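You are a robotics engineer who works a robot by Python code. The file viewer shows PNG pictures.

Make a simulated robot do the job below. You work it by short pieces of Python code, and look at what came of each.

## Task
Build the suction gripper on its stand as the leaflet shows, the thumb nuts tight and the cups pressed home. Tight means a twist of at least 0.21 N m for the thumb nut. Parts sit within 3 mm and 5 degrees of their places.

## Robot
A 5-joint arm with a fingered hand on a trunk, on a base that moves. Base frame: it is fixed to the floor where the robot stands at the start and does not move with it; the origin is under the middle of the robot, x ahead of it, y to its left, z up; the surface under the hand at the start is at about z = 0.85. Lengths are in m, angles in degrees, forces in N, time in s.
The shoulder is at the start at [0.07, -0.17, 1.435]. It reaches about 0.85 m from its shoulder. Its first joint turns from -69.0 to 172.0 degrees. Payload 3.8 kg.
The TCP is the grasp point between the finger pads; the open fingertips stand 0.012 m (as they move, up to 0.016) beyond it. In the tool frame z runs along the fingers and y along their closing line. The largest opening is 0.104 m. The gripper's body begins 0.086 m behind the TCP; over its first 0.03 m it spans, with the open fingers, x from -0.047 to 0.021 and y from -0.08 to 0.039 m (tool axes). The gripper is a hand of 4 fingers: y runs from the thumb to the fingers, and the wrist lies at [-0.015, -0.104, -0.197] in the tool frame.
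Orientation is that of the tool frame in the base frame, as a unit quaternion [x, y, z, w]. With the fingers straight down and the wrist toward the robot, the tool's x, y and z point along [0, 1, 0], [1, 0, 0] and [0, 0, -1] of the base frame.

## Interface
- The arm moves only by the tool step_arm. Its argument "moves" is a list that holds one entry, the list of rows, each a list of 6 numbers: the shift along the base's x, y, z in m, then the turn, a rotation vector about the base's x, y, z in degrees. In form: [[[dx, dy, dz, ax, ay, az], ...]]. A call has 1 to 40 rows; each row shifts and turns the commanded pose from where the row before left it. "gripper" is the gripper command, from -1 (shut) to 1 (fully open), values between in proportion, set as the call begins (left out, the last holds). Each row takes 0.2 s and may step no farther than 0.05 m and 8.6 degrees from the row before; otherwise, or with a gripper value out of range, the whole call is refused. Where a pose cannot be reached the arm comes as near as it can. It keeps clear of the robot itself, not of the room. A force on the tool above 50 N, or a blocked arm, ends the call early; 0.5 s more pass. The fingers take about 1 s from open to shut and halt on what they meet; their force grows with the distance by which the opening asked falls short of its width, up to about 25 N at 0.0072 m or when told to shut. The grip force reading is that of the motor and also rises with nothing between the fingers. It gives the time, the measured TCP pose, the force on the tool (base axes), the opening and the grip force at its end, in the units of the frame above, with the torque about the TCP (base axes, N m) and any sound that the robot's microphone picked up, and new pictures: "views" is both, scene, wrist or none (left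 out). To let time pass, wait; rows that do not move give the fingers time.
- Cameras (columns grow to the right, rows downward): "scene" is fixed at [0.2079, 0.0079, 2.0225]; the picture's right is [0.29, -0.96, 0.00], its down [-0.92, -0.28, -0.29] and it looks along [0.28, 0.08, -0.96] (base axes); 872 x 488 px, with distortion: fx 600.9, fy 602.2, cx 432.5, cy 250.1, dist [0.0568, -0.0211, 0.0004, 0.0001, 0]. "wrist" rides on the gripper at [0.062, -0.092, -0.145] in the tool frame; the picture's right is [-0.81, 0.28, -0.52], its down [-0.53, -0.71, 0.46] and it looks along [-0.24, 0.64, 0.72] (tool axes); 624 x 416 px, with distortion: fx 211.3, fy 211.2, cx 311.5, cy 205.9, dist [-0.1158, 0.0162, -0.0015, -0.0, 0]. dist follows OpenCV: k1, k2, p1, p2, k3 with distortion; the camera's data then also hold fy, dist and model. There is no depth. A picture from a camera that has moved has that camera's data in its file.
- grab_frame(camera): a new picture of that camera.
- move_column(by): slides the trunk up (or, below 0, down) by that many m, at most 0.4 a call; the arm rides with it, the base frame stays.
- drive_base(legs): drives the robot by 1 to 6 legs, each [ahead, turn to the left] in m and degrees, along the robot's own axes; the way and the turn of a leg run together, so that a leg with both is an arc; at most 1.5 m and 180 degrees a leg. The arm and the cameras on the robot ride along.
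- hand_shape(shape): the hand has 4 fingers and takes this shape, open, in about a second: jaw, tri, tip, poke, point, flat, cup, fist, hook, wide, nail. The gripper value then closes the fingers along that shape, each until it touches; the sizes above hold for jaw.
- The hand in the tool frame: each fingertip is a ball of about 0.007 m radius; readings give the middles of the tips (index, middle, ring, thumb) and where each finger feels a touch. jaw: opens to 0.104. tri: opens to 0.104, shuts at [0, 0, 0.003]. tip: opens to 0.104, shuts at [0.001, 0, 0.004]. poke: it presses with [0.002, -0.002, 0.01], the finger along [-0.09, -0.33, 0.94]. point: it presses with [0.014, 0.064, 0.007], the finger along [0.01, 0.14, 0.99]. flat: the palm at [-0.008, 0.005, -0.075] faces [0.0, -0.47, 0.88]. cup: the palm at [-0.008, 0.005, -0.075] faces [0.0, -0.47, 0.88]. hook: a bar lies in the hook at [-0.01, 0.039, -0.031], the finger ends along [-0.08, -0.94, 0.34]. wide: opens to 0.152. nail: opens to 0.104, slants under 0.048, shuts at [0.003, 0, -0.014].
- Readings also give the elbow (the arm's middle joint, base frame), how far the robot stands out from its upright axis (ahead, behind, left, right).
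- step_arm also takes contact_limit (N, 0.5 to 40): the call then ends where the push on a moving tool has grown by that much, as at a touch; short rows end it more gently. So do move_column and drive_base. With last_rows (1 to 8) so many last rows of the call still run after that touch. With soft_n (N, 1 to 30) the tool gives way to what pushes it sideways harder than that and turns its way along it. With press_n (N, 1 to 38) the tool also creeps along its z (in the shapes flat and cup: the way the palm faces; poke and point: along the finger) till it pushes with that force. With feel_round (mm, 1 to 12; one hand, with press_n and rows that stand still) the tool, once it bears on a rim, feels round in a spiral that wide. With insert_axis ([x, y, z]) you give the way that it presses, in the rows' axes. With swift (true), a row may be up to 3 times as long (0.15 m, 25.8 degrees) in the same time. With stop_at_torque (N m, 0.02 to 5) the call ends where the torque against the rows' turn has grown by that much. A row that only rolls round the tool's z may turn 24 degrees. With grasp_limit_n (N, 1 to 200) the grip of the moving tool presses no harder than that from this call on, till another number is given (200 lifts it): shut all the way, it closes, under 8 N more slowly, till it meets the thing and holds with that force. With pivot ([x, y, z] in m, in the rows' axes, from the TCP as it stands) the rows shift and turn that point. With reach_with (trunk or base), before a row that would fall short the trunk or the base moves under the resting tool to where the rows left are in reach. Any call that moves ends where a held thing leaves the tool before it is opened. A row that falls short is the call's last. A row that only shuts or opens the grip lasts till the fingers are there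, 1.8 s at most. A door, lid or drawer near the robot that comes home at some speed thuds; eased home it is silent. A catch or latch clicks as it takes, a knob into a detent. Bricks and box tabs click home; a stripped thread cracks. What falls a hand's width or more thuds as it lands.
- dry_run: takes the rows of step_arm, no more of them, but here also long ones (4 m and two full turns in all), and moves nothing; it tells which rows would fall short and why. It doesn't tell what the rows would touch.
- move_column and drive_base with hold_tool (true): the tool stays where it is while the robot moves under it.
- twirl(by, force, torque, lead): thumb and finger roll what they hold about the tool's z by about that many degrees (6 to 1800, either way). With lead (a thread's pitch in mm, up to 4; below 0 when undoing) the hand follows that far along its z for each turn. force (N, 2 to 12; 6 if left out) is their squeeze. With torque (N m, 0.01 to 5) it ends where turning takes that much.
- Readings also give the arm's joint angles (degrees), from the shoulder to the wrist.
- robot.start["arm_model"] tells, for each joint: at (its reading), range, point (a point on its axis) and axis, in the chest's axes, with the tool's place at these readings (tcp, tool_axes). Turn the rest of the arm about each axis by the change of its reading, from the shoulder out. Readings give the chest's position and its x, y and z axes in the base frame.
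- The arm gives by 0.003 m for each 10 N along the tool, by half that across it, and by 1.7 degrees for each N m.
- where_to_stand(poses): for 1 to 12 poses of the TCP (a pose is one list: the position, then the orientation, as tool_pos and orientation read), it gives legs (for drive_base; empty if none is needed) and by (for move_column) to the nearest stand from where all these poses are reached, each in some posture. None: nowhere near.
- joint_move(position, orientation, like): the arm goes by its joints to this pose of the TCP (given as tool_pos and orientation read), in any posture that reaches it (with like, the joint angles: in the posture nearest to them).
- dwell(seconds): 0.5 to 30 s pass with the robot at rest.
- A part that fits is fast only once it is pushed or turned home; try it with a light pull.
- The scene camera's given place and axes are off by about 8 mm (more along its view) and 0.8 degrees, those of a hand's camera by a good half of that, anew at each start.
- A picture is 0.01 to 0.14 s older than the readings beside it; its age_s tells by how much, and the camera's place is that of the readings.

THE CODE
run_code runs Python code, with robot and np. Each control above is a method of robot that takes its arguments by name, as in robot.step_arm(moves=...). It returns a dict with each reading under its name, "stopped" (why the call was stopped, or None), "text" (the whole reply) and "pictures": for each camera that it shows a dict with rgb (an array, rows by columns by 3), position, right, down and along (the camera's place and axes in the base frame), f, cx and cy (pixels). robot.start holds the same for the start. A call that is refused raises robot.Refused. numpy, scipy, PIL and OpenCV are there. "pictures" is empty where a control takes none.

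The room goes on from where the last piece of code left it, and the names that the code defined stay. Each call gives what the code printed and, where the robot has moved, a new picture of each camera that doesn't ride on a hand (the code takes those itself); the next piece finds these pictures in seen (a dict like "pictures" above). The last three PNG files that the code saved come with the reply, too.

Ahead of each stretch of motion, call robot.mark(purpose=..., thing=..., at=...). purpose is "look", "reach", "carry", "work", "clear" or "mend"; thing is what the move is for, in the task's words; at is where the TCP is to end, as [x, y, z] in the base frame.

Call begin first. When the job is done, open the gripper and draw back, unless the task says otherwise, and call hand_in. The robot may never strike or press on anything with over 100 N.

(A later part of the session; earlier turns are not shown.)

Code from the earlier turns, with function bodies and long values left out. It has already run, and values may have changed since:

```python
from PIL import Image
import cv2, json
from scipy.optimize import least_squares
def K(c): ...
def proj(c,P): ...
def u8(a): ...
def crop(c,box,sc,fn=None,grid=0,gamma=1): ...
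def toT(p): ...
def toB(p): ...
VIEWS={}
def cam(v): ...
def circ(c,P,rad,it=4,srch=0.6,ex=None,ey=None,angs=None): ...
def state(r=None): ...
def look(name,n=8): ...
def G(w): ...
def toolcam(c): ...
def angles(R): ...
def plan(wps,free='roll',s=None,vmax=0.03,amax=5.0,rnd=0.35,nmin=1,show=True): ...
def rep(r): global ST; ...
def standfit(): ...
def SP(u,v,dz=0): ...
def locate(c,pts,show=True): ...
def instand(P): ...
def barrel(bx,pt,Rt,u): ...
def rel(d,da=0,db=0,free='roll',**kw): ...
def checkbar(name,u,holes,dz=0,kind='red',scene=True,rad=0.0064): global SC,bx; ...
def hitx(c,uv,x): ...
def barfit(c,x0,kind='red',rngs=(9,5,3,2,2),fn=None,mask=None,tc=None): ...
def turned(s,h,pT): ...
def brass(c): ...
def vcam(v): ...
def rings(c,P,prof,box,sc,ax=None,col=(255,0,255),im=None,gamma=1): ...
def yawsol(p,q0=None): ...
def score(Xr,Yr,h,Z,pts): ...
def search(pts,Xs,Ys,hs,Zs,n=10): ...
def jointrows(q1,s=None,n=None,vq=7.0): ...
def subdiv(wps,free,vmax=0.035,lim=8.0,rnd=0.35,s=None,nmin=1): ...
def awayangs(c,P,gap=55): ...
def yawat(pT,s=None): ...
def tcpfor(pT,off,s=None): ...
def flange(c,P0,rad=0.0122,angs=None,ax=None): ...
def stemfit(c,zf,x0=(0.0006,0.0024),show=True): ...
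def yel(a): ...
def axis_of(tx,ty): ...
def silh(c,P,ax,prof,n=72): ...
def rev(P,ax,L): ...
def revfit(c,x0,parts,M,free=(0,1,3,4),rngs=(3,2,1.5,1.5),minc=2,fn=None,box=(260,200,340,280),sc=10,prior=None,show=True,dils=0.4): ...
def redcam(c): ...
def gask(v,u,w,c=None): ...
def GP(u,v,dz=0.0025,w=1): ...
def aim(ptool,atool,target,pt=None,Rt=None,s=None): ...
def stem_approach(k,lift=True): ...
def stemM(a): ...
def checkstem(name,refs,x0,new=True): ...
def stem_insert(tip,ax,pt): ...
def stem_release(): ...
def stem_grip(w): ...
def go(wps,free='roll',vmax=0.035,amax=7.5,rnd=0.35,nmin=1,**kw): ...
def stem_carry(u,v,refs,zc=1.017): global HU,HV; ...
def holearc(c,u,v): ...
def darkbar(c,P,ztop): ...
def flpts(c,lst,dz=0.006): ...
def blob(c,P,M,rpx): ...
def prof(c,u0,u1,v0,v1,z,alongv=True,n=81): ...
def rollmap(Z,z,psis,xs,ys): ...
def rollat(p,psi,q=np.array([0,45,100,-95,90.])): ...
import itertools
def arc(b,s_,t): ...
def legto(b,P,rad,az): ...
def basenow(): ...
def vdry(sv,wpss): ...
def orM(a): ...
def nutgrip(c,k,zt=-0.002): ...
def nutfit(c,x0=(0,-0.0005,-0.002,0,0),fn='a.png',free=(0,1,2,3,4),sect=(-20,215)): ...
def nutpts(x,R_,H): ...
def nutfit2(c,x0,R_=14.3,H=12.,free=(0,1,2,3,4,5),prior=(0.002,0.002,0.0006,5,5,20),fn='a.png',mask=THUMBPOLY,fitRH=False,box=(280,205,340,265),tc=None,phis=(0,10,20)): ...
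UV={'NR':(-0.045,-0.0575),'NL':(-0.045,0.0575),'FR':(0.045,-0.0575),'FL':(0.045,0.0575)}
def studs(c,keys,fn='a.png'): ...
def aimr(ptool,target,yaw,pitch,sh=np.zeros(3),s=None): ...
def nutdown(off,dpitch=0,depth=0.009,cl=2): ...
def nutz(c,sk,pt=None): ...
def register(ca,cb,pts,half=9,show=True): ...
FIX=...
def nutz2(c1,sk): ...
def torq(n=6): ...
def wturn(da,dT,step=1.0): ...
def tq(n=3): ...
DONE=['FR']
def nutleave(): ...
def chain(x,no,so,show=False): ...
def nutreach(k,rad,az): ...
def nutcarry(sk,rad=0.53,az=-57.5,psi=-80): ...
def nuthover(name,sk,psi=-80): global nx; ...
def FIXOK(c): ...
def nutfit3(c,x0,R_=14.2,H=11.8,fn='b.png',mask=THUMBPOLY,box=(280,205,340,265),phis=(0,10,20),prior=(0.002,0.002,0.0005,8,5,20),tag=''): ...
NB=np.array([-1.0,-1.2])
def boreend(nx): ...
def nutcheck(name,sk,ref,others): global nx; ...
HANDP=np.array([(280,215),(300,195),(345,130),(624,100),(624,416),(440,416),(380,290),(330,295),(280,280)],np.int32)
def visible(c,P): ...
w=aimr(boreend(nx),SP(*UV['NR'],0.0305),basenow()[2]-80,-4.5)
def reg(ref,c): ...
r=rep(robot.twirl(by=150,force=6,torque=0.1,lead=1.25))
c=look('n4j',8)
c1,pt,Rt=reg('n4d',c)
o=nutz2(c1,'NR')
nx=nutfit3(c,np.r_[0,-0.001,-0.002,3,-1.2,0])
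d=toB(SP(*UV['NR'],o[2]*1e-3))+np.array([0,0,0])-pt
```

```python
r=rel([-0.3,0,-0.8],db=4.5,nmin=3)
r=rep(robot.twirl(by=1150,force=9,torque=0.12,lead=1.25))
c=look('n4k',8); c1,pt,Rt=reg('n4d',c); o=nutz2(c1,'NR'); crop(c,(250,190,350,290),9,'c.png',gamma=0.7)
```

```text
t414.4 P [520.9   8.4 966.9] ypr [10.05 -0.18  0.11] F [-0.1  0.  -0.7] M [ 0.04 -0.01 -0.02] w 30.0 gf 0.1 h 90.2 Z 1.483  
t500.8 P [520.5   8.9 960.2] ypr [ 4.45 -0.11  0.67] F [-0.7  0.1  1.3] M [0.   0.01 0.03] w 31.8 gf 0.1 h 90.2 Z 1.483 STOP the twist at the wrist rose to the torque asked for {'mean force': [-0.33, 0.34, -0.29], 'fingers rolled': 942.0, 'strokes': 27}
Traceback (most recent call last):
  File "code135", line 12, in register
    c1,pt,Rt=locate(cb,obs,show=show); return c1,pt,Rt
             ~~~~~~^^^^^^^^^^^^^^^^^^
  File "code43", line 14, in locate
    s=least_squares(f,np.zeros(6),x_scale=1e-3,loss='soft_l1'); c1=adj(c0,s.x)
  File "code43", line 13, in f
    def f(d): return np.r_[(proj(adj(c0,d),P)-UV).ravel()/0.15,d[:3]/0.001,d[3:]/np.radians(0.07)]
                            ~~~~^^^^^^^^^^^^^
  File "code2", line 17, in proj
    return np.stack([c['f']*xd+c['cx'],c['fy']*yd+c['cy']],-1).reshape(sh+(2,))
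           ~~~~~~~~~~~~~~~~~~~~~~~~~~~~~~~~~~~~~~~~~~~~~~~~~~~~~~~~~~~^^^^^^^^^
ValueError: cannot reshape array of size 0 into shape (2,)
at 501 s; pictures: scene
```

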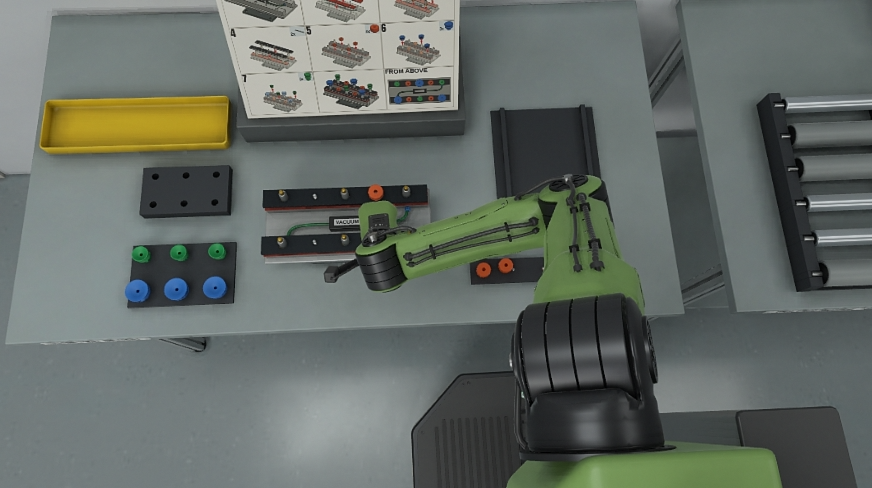

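```python
print(r['text'])
crop(c,(250,190,350,290),9,'c.png',gamma=0.7); Image.fromarray(u8(c['rgb'])).resize((1248,832)).save('a.png')
nutz2(cam(c),'NR')
c1,pt,Rt=reg('n4j',c); print(toT(pt)); nutz2(c1,'NR')
```

```text
t: 500.8
tool_pos: [0.4877, 0.1825, 0.9603]
orientation: [0.545, 0.838, -0.005, -0.003]
ft_force: [-0.7, -0.1, 1.3]
mean force: [-0.33, 0.34, -0.29]
ft_torque: [0.0, 0.01, 0.03]
gripper_width: 0.0318
finger_force: 0.1
shape: tip
fingertips: [[0.0013, 0.0232, 0.0034], [-0.0087, -0.0042, -0.0485], [-0.0245, -0.0075, -0.0546], [-0.0004, -0.0244, 0.0027]]
joint angles: [-24.3, 39.5, 0.0, 107.8, 0.0, -86.1, 101.6]
elbow: [0.5291, -0.1141, 1.2325]
trunk travel left (down, up): [-0.936, 0.004]
robot x, y, heading: [0.1595, -0.2336, 109.8]
stands out: [0.355, 0.272, 0.309, 0.497]
chest position: [0.1603, -0.2371, 1.4831]
chest axes: [[-0.3364, 0.9417, 0.0], [-0.9417, -0.3364, 0.0003], [0.0003, 0.0001, 1.0]]
fingers rolled: 942.0
strokes: 27
stopped: the twist at the wrist rose to the torque asked for
nut top over rail [-0.27 -0.52 34.09] 0.04
[0.5205 0.0096 0.9606]
nut top over rail [ 0.01  0.01 33.95] 0.04
at 501 s; pictures: c.png, a.png
```

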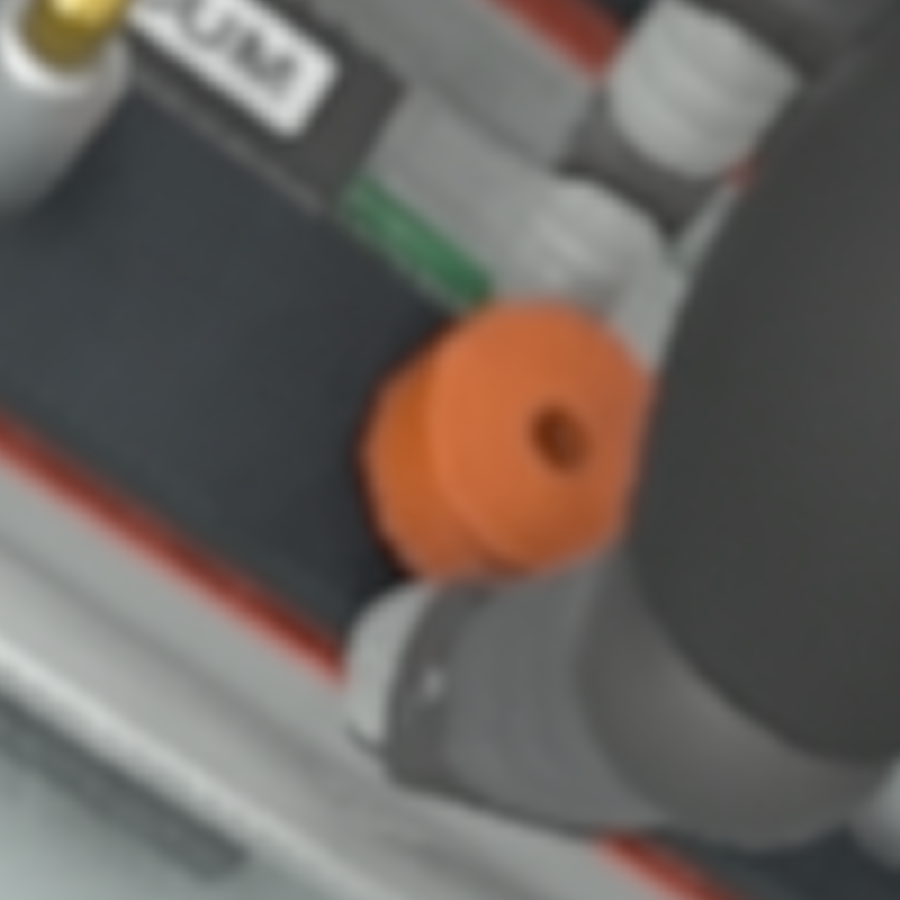

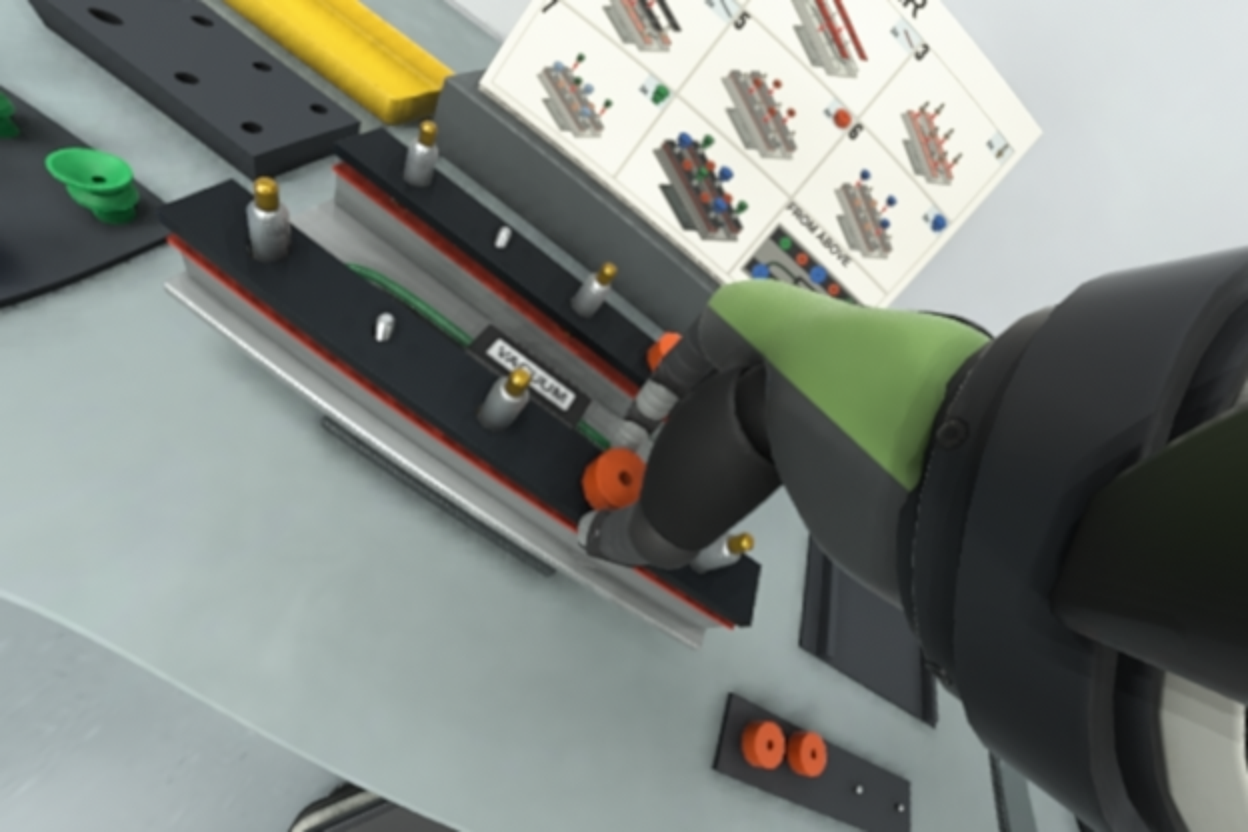

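```python
def nuttight(sk,pt,c,psi0=-76,turn=-42,dT=0.29):
    s=state(); sh=toT(pt-c['tp']); w=aimr(np.array([0,-0.0012,-0.0018]),SP(*UV[sk],0.034),s['h']+psi0,0,sh); print(np.round(w,4))
    r=go([w],vmax=0.01,amax=6); assert not r['stopped']
    r=rep(robot.step_arm(moves=[[[0]*6]],gripper=-1,grasp_limit_n=20)); assert r['gripper_width']>0.018
    r=wturn(turn,dT,step=1.6); return tq(2)
nuttight('NR',pt,c)
```

```text
[ 0.521   0.0075  0.9638 14.1581  0.    ]
t502.2 P [521.8   8.7 963.6] ypr [14.06  0.01  0.22] F [ 0.5 -0.1 -0.4] M [0.05 0.01 0.01] w 31.8 gf 0.2 h 90.2 Z 1.483  
t503.7 P [523.1   7.2 963.8] ypr [13.9  -0.19  0.17] F [-0.6 -4.   0.3] M [-0.02 -0.03 -0.09] w 22.6 gf 20.0 h 90.1 Z 1.484  {'mean force': [0.4, -0.21, 0.14], 'touch': [[5.2, 11.6, 3.6], None, None, [1.7, -15.1, 1.9]]}
29 rows, end [-28.13  -0.17  -1.69]
t512.0 P [523.1  11.  963.7] ypr [-27.64  -0.08  -1.54] F [2.8 4.5 0.1] M [0.05 0.02 0.17] w 18.4 gf 19.9 h 90.2 Z 1.483  {'touch': [[2.2, 10.7, 3.9], None, None, [3.6, -12.0, 1.5]]}
twist [0.17, 0.28, 0.21] mean 0.220
at 513 s; pictures: scene
```

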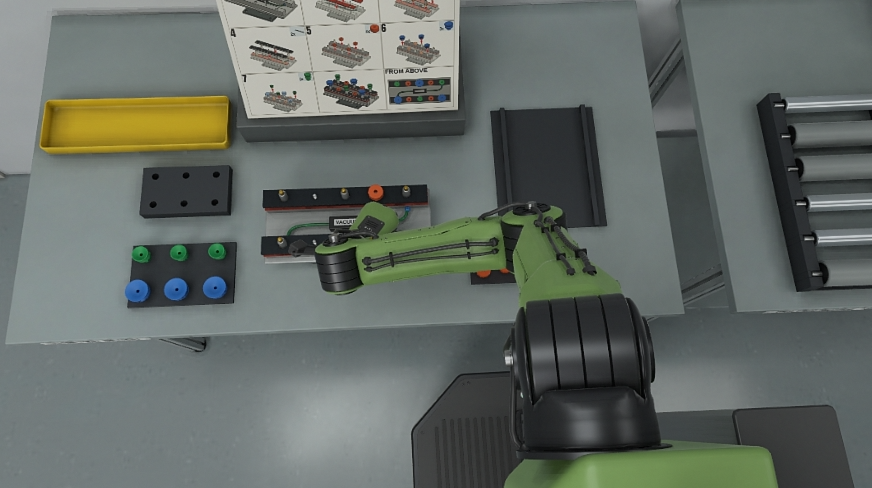

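```python
for i in range(4):
    r=rep(robot.dwell(seconds=0.5)); print(r['fingertips'][0],r['fingertips'][3])
c=look('n4m',8); nx=nutfit3(c,np.r_[0,-0.001,-0.002,0,-1.2,0]); crop(c,(250,190,350,290),9,'c.png',gamma=0.7)
```

```text
t513.5 P [523.6  12.7 963.9] ypr [-27.52   0.18  -1.45] F [2.2 8.5 0.1] M [ 0.07 -0.    0.2 ] w 18.6 gf 19.6 h 90.2 Z 1.484  {'mean force': [-0.38, 9.05, 0.18], 'touch': [[-0.8, 10.9, 5.0], None, None, [2.5, -11.6, 1.8]]}
[0.0019, 0.012, 0.0026] [0.0037, -0.0177, 0.0018]
t514.0 P [523.5  12.6 963.9] ypr [-27.52   0.1   -1.46] F [ 2.4  8.8 -0.8] M [0.11 0.   0.13] w 18.8 gf 19.2 h 90.2 Z 1.484  {'mean force': [-0.8, 8.8, -0.21], 'touch': [[0.1, 10.9, 5.1], None, None, [2.0, -12.1, 2.6]]}
[0.0019, 0.012, 0.0026] [0.0037, -0.0177, 0.0018]
t514.5 P [523.7  12.9 963.9] ypr [-27.52   0.1   -1.46] F [1.4 8.8 0.3] M [ 0.09 -0.    0.17] w 18.2 gf 20.5 h 90.2 Z 1.484  {'mean force': [-0.51, 9.48, 0.27], 'touch': [[-1.1, 10.1, 4.9], None, None, [2.5, -12.4, 2.3]]}
[0.0019, 0.012, 0.0026] [0.003, -0.0168, 0.0017]
t515.0 P [522.7  12.6 964.1] ypr [-27.67   0.1   -1.42] F [ 2.   8.5 -0.1] M [ 0.06 -0.03  0.12] w 18.2 gf 19.6 h 90.2 Z 1.484  {'mean force': [-1.21, 8.38, 0.21], 'touch': [[-0.5, 11.1, 4.0], None, None, [1.9, -12.0, 2.0]]}
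[0.0018, 0.0117, 0.0033] [0.003, -0.0168, 0.0017]
 nut top [-0.35  0.39 -2.07] tilt [-2.2  0.5] phi 3 dil [-0.2 -0. ] n 4 med 0.02
at 515 s; pictures: scene, b.png, c.png
```

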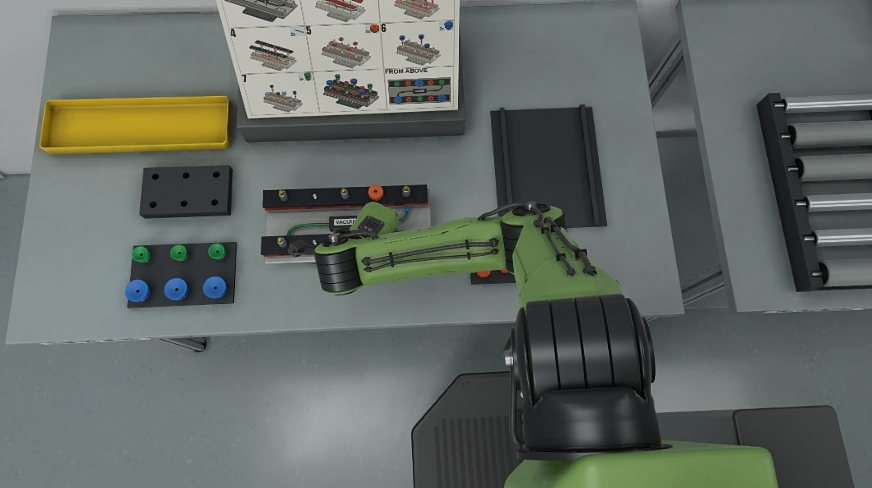

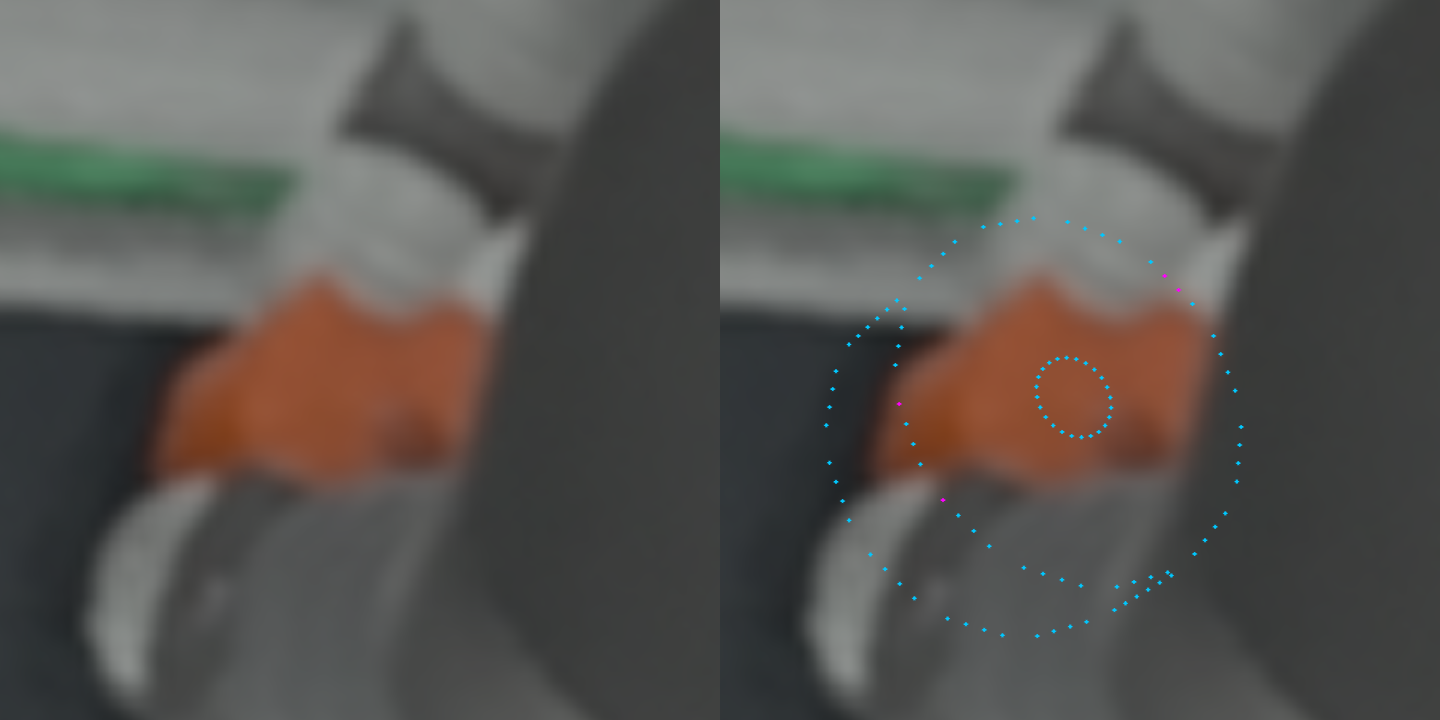

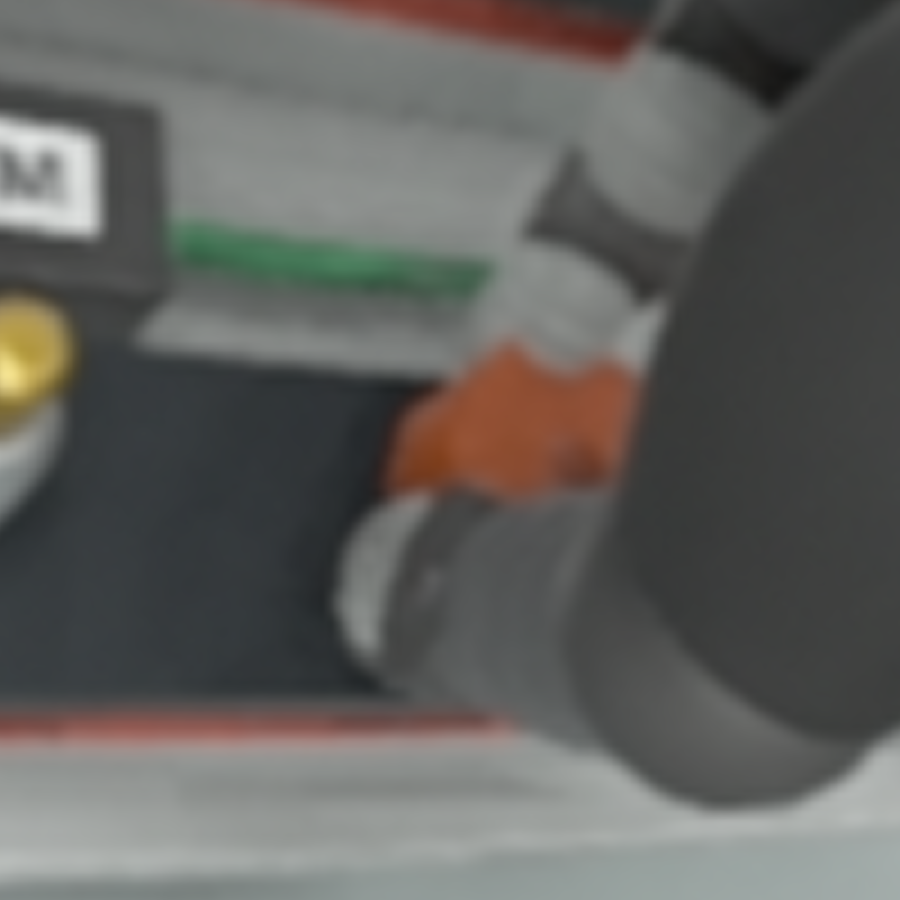

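```python
robot.mark(purpose='mend',thing='thumb nut',at=toB(SP(*UV['NR'],0.032)).tolist())
r=rep(robot.step_arm(moves=[[[0]*6]],gripper=G(0.036)))
c=look('n4n',8)
def nutpose(c,sk):
    """seated nut in the tool frame"""
    x0=np.r_[c['tR'].T@(toB(SP(*UV[sk],0.034))-c['tp']),-1,-1.2,0]
    P,r_,e=circ(toolcam(c),x0[:3],0.003,srch=0.7,ex=np.array([1.,0,0]),ey=np.array([0,1.,0])); x0[:2]=P[:2]
    return nutfit3(c,x0,mask=np.array([(286,268),(292,260),(303,254),(314,252),(320,246),(322,231),(326,214),(345,200),(345,290),(286,290)],np.int32),prior=(0.002,0.002,0.0002,1.5,1.5,30))
nx=nutpose(c,'NR')
```

```text
t516.9 P [523.3  10.1 963.7] ypr [-27.69   0.04  -1.51] F [ 0.4 -0.4  0.1] M [0.01 0.01 0.  ] w 37.5 gf 0.2 h 90.2 Z 1.484  {'mean force': [-0.16, 1.65, -0.58]}
 nut top [-3.49 -1.03 -1.76] tilt [ 0.5 -1.8] phi 8 dil [-0.2  -0.02] n 61 med 0.09
at 517 s; pictures: scene, b.png
```

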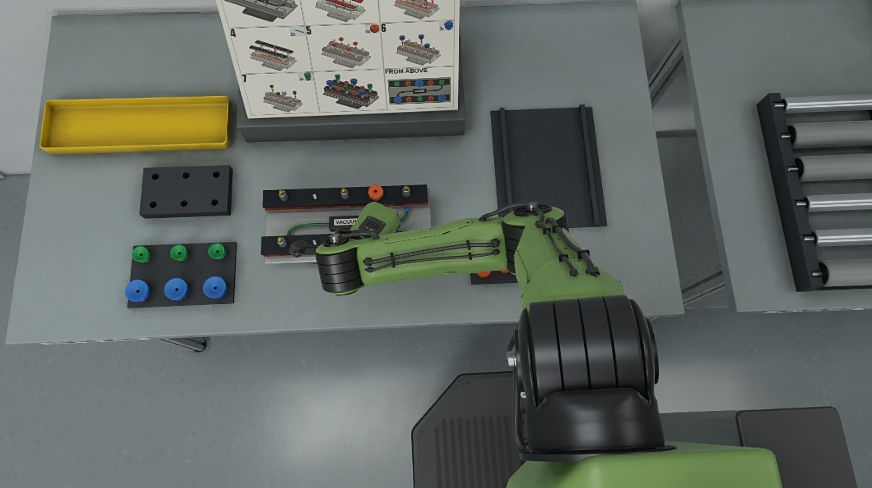

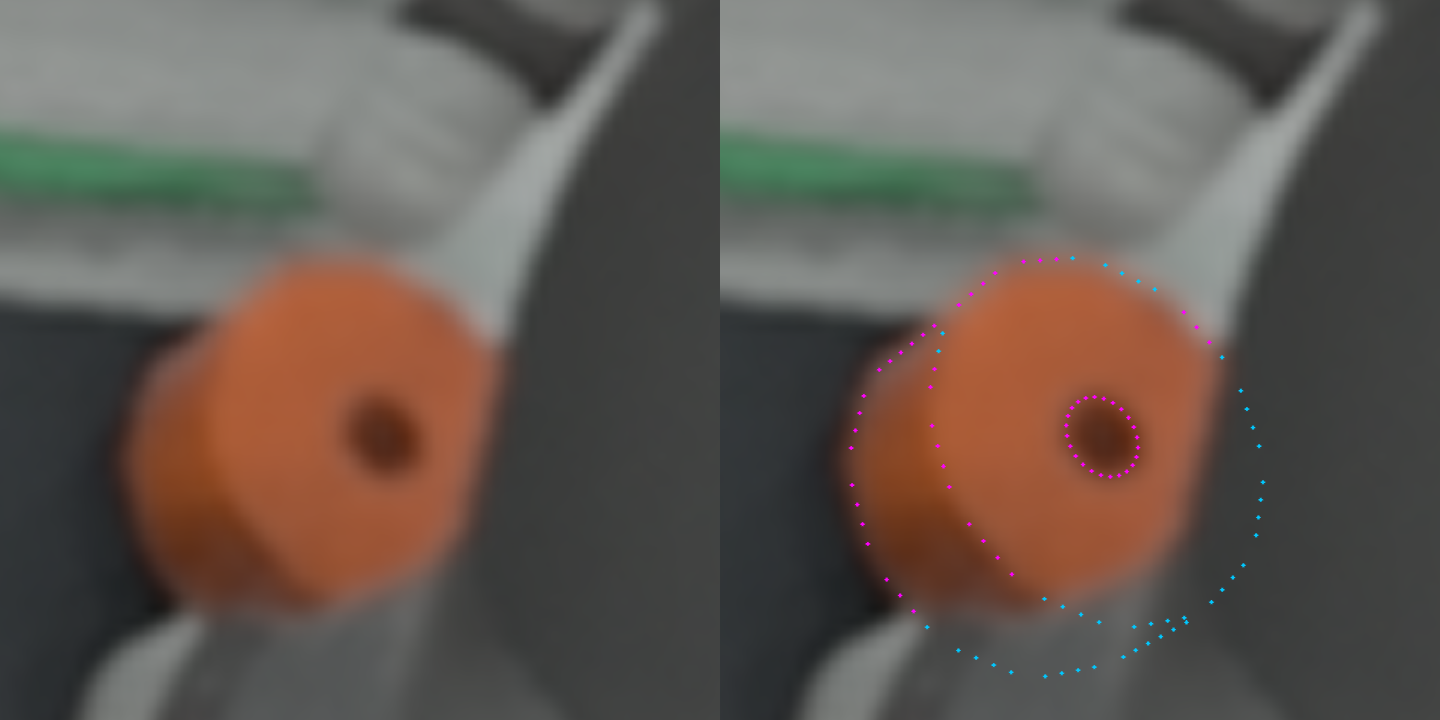

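```python
def centre(c,nx,yaw,amax=7):
    s=state(); Pn=toT(s['p']+s['R']@nx[:3]); w=aimr(np.array([0,-0.0012,-0.0018]),Pn,yaw,0); print(np.round(w,4))
    return go([w],vmax=0.01,amax=amax)
r=centre(c,nx,angles(state()['R'])[0]+39)
c=look('n4o',8); nx=nutpose(c,'NR'); print(r['fingertips'])
```

```text
[ 0.5216  0.008   0.9637 11.3162  0.    ]
t519.7 P [520.3   5.9 964.2] ypr [11.23 -0.15  0.26] F [-0.2 -0.7  0. ] M [-0.    0.02  0.  ] w 37.5 gf 0.0 h 90.2 Z 1.484  
 nut top [ 2.14  0.38 -1.52] tilt [-0.5 -0. ] phi 19 dil [-0.08  0.03] n 78 med 0.09
[[-0.0005, 0.025, 0.0025], [-0.0088, -0.0036, -0.047], [-0.0247, -0.0073, -0.055], [-0.0001, -0.0256, 0.0027]]
at 520 s; pictures: scene, b.png
```

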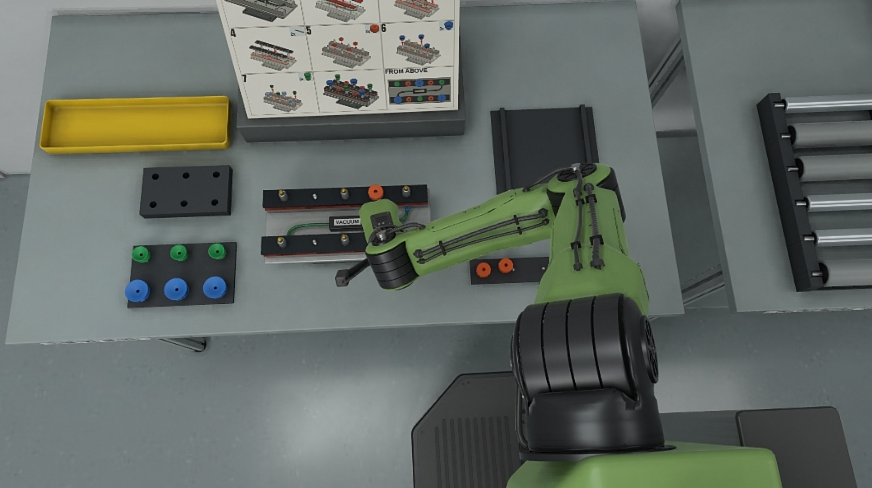

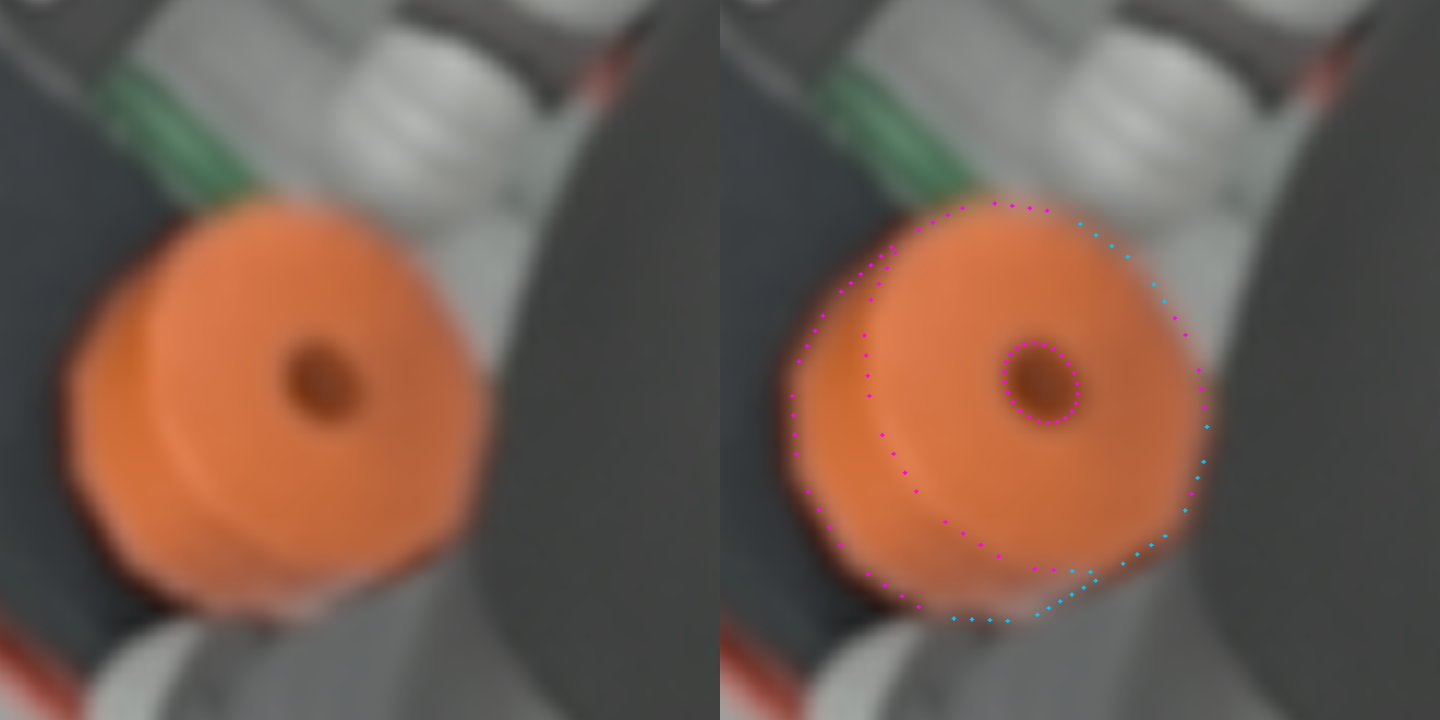

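```python
r=centre(c,nx,angles(state()['R'])[0])
c=look('n4p',8); nx=nutpose(c,'NR')
if abs(nx[0])<0.001:
    r=rep(robot.step_arm(moves=[[[0]*6]],gripper=-1,grasp_limit_n=7.5)); print(r['fingertips'])
```

```text
[ 0.5213  0.0083  0.9638 11.1909  0.    ]
t520.2 P [522.8   8.  964.4] ypr [11.32 -0.08  0.28] F [ 0.2  0.5 -0.2] M [-0.    0.02  0.01] w 37.5 gf 0.1 h 90.2 Z 1.484  
 nut top [-0.9  -1.44 -1.63] tilt [-0.7 -0.1] phi 17 dil [-0.07  0.07] n 65 med 0.10
t521.7 P [523.    7.5 964.1] ypr [11.2  -0.13  0.34] F [-0.5  0.9  0.2] M [ 0.01  0.02 -0.02] w 21.4 gf 7.4 h 90.2 Z 1.484  {'mean force': [-0.41, -0.42, -0.02], 'touch': [[0.9, 13.0, 3.6], None, None, [-0.9, -14.4, 2.9]]}
[[-0.0003, 0.0168, 0.0046], [-0.0086, -0.004, -0.0532], [-0.025, -0.0068, -0.0605], [-0.0001, -0.0202, 0.0025]]
at 522 s; pictures: scene, b.png
```

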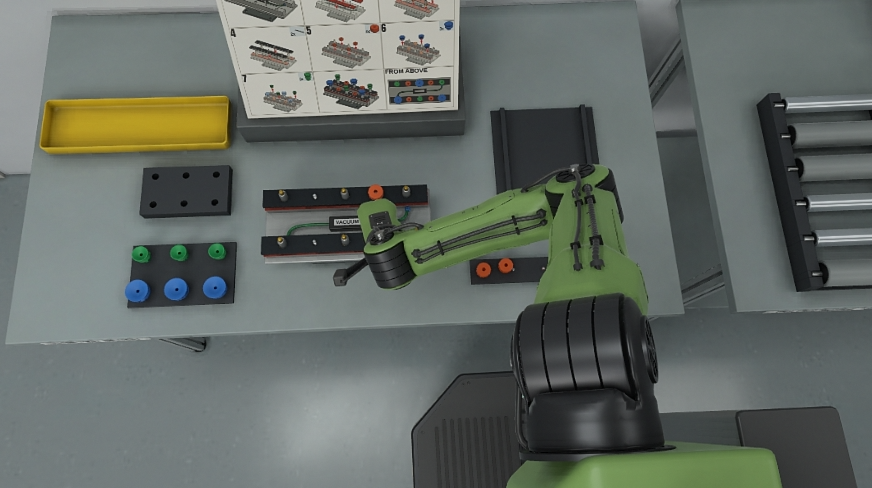

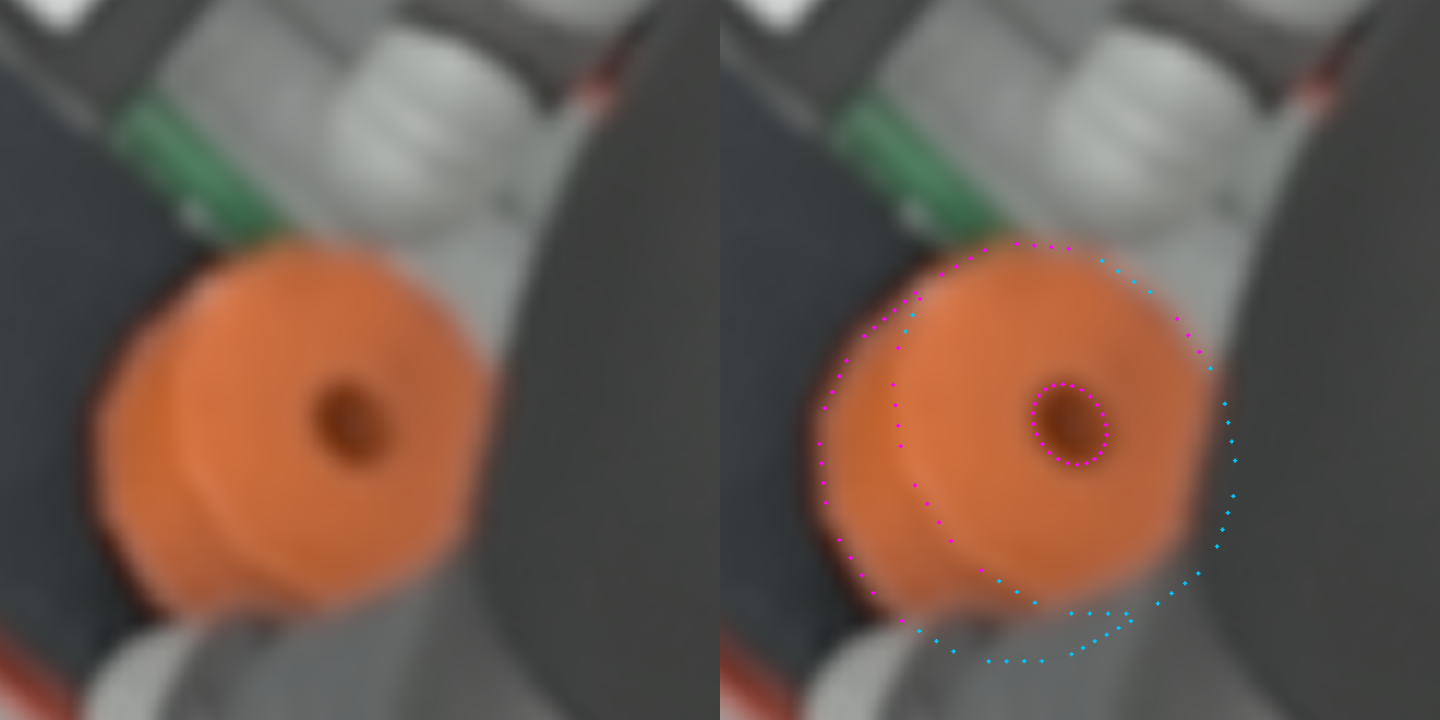

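```python
def wturn(da,dT,step=1.2,nut=(0,-0.0014),nut1=None,**kw):
    s=state(); y,p_,_=angles(s['R']); Pn=toT(s['p']+s['R']@np.r_[nut,0.004]); nut1=nut if nut1 is None else nut1
    wps=[aimr(np.r_[np.array(nut)+(np.array(nut1)-nut)*min(1,2*t),0.004],Pn,y+da*t,p_,s=s) for t in (0.33,0.67,1)]
    rows,e=plan(wps,'roll',s,amax=step,show=False)
    d=robot.dry_run(moves=[rows]); assert 'would fall short' not in d, d['text']
    print(len(rows),'rows, end',np.round(angles(e['R']),2))
    return rep(robot.step_arm(moves=[rows],stop_at_torque=dT,**kw))
robot.mark(purpose='work',thing='thumb nut',at=toB(SP(*UV['NR'],0.032)).tolist())
r=wturn(-22,0.29,nut=(-0.0009,-0.0014),nut1=(-0.0002,-0.0014),gripper=-1,grasp_limit_n=19); tq(2)
c=look('n4q',8); nx=nutfit3(c,np.r_[0,-0.0014,-0.0017,-1,-1.2,0])
```

```text
21 rows, end [-10.77  -0.13  -0.12]
t528.0 P [521.7   7.5 963.2] ypr [-9.26  0.22 -0.03] F [-2.4  0.2  0.8] M [0.   0.   0.32] w 17.5 gf 19.1 h 90.2 Z 1.483 STOP stopped in row 21: the torque grew by the amount asked; the commanded pose is now the measured one {'touch': [[2.2, 11.4, 3.7], None, None, [0.2, -14.3, 2.6]], 'stopped in row 21': 'the torque grew by the amount asked; the commanded pose is now the measured one'}
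twist [0.32, 0.3, 0.29] mean 0.303
 nut top [ 1.01 -3.22 -4.52] tilt [-1.7 -1.6] phi 4 dil [-0.23  0.04] n 60 med 0.06
at 529 s; pictures: scene, b.png
```

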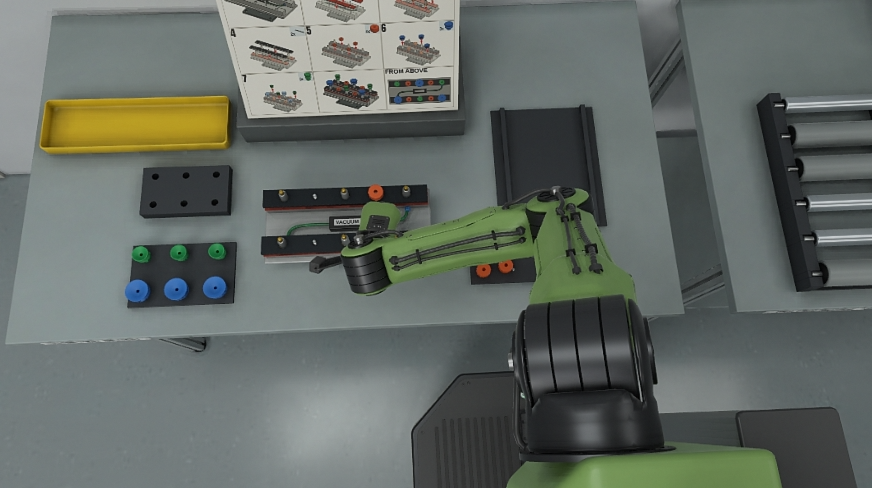

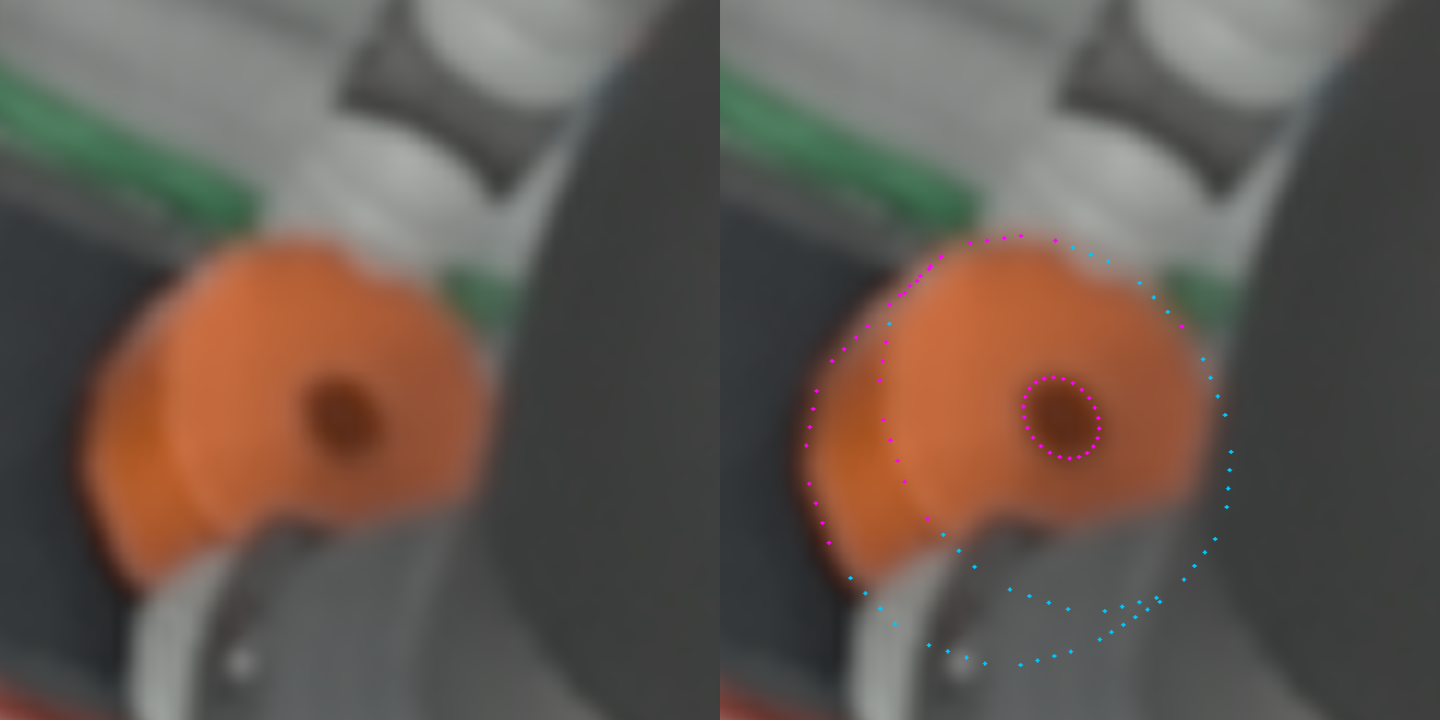

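```python
DONE.append('NR')
def nutleave(dy=25):
    s=state(); P=toT(s['p']); y=angles(s['R'])[0]
    robot.mark(purpose='clear',thing='thumb nut',at=toB([P[0]-0.02,P[1],1.015]).tolist())
    r=rep(robot.step_arm(moves=[[[0]*6]],gripper=G(0.044)))
    r=go([[P[0],P[1],P[2]+0.025,y+5,0],[P[0]-0.02,P[1]-0.005,1.015,y+dy,0]],vmax=0.025,amax=8); assert not r['stopped']; return r
b0=basenow(); out=[]
for no in itertools.permutations((2,1)):
    for so in itertools.permutations(('NL','FL')):
        s_=least_squares(chain,[0.42,-42]*2,bounds=([0.395,-50]*2,[0.52,-25]*2),x_scale=[0.01,2]*2,args=(no,so),max_nfev=30,diff_step=1e-3); out.append((s_.cost,no,so,s_.x))
out.sort(key=lambda t:t[0])
for c_,no,so,x in out[:3]: print(round(c_,2)); chain(x,no,so,True)
r=nutleave()
```

```text
6.5
pick 1 [ -0.046 -23.024] [ 0.063 -0.321 67.134] r,az [  0.429 -50.   ] yaw 53
  place NL [ 0.141 25.595] [ 0.088 -0.183 92.729] yaw -2
pick 2 [  0.004 -51.441] [ 0.089 -0.179 41.289] r,az [  0.395 -50.   ] yaw 27
  place FL [ 0.089 41.242] [ 0.131 -0.102 82.53 ] yaw -12
6.52
pick 1 [ -0.006 -27.921] [ 0.071 -0.282 62.237] r,az [  0.412 -50.   ] yaw 48
  place FL [ 0.192 19.984] [ 0.129 -0.1   82.22 ] yaw -13
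pick 2 [ -0.076 -44.576] [ 0.092 -0.164 37.644] r,az [  0.395 -48.602] yaw 24
  place NL [-0.017 54.558] [ 0.085 -0.179 92.202] yaw -3
6.7
pick 2 [ -0.052 -28.417] [ 0.06  -0.326 61.741] r,az [  0.429 -50.   ] yaw 48
  place NL [ 0.144 31.516] [ 0.091 -0.187 93.257] yaw -2
pick 1 [ -0.041 -38.754] [ 0.08  -0.225 54.503] r,az [  0.395 -50.   ] yaw 41
  place FL [ 0.137 27.734] [ 0.129 -0.1   82.237] yaw -13
t530.5 P [522.    7.6 963. ] ypr [-9.89  0.17 -0.07] F [-0.1  0.6 -1. ] M [ 0.02 -0.02  0.  ] w 43.6 gf 0.1 h 90.2 Z 1.483  {'mean force': [-0.69, 0.01, -0.24]}
t532.1 P [ 501.1    2.9 1017. ] ypr [15.85  0.25 -2.19] F [-0.2  0.2 -0.1] M [ 0.01 -0.   -0.01] w 43.7 gf 0.1 h 90.2 Z 1.484
at 532 s; pictures: scene
```

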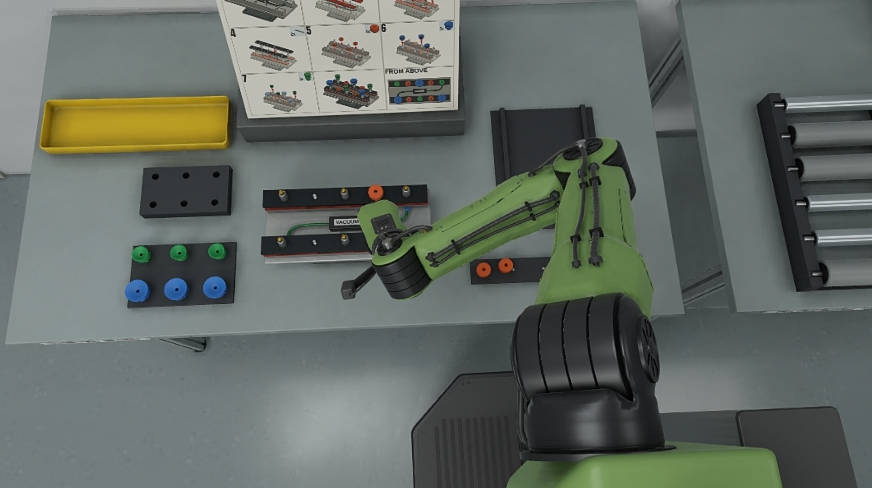

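```python
c=nutreach(2,0.415,-48)
cc=cam(c); uv=proj(cc,toB(SP(-0.045,-0.0575,0.025))); print(uv)
if uv[1]>-5: Image.fromarray(rings(cc,toB(SP(-0.045,-0.0575,0)),[(14,34.1),(14,22.1),(7,17.3)],(uv[0]-50,uv[1]-25,uv[0]+70,uv[1]+55),10,gamma=0.7)).save('a.png')
```

```text
[ -0.0162 -34.9009] [ 0.0682 -0.2913 55.2571]
t534.3 P [ 579.8 -307.8 1016.1] ypr [-19.1    0.01  -2.25] F [-1.1 -0.5 -0.4] M [-0.05  0.03  0.  ] w 43.7 gf 0.1 h 55.3 Z 1.484  
t537.7 P [ 479.  -238.7  900.4] ypr [40.49 -0.01 -0.01] F [-0.2 -0.2  0. ] M [ 0.01  0.01 -0.02] w 43.7 gf 0.1 h 55.3 Z 1.484  
[265.9281  19.1431]
at 538 s; pictures: scene, b.png, a.png
```

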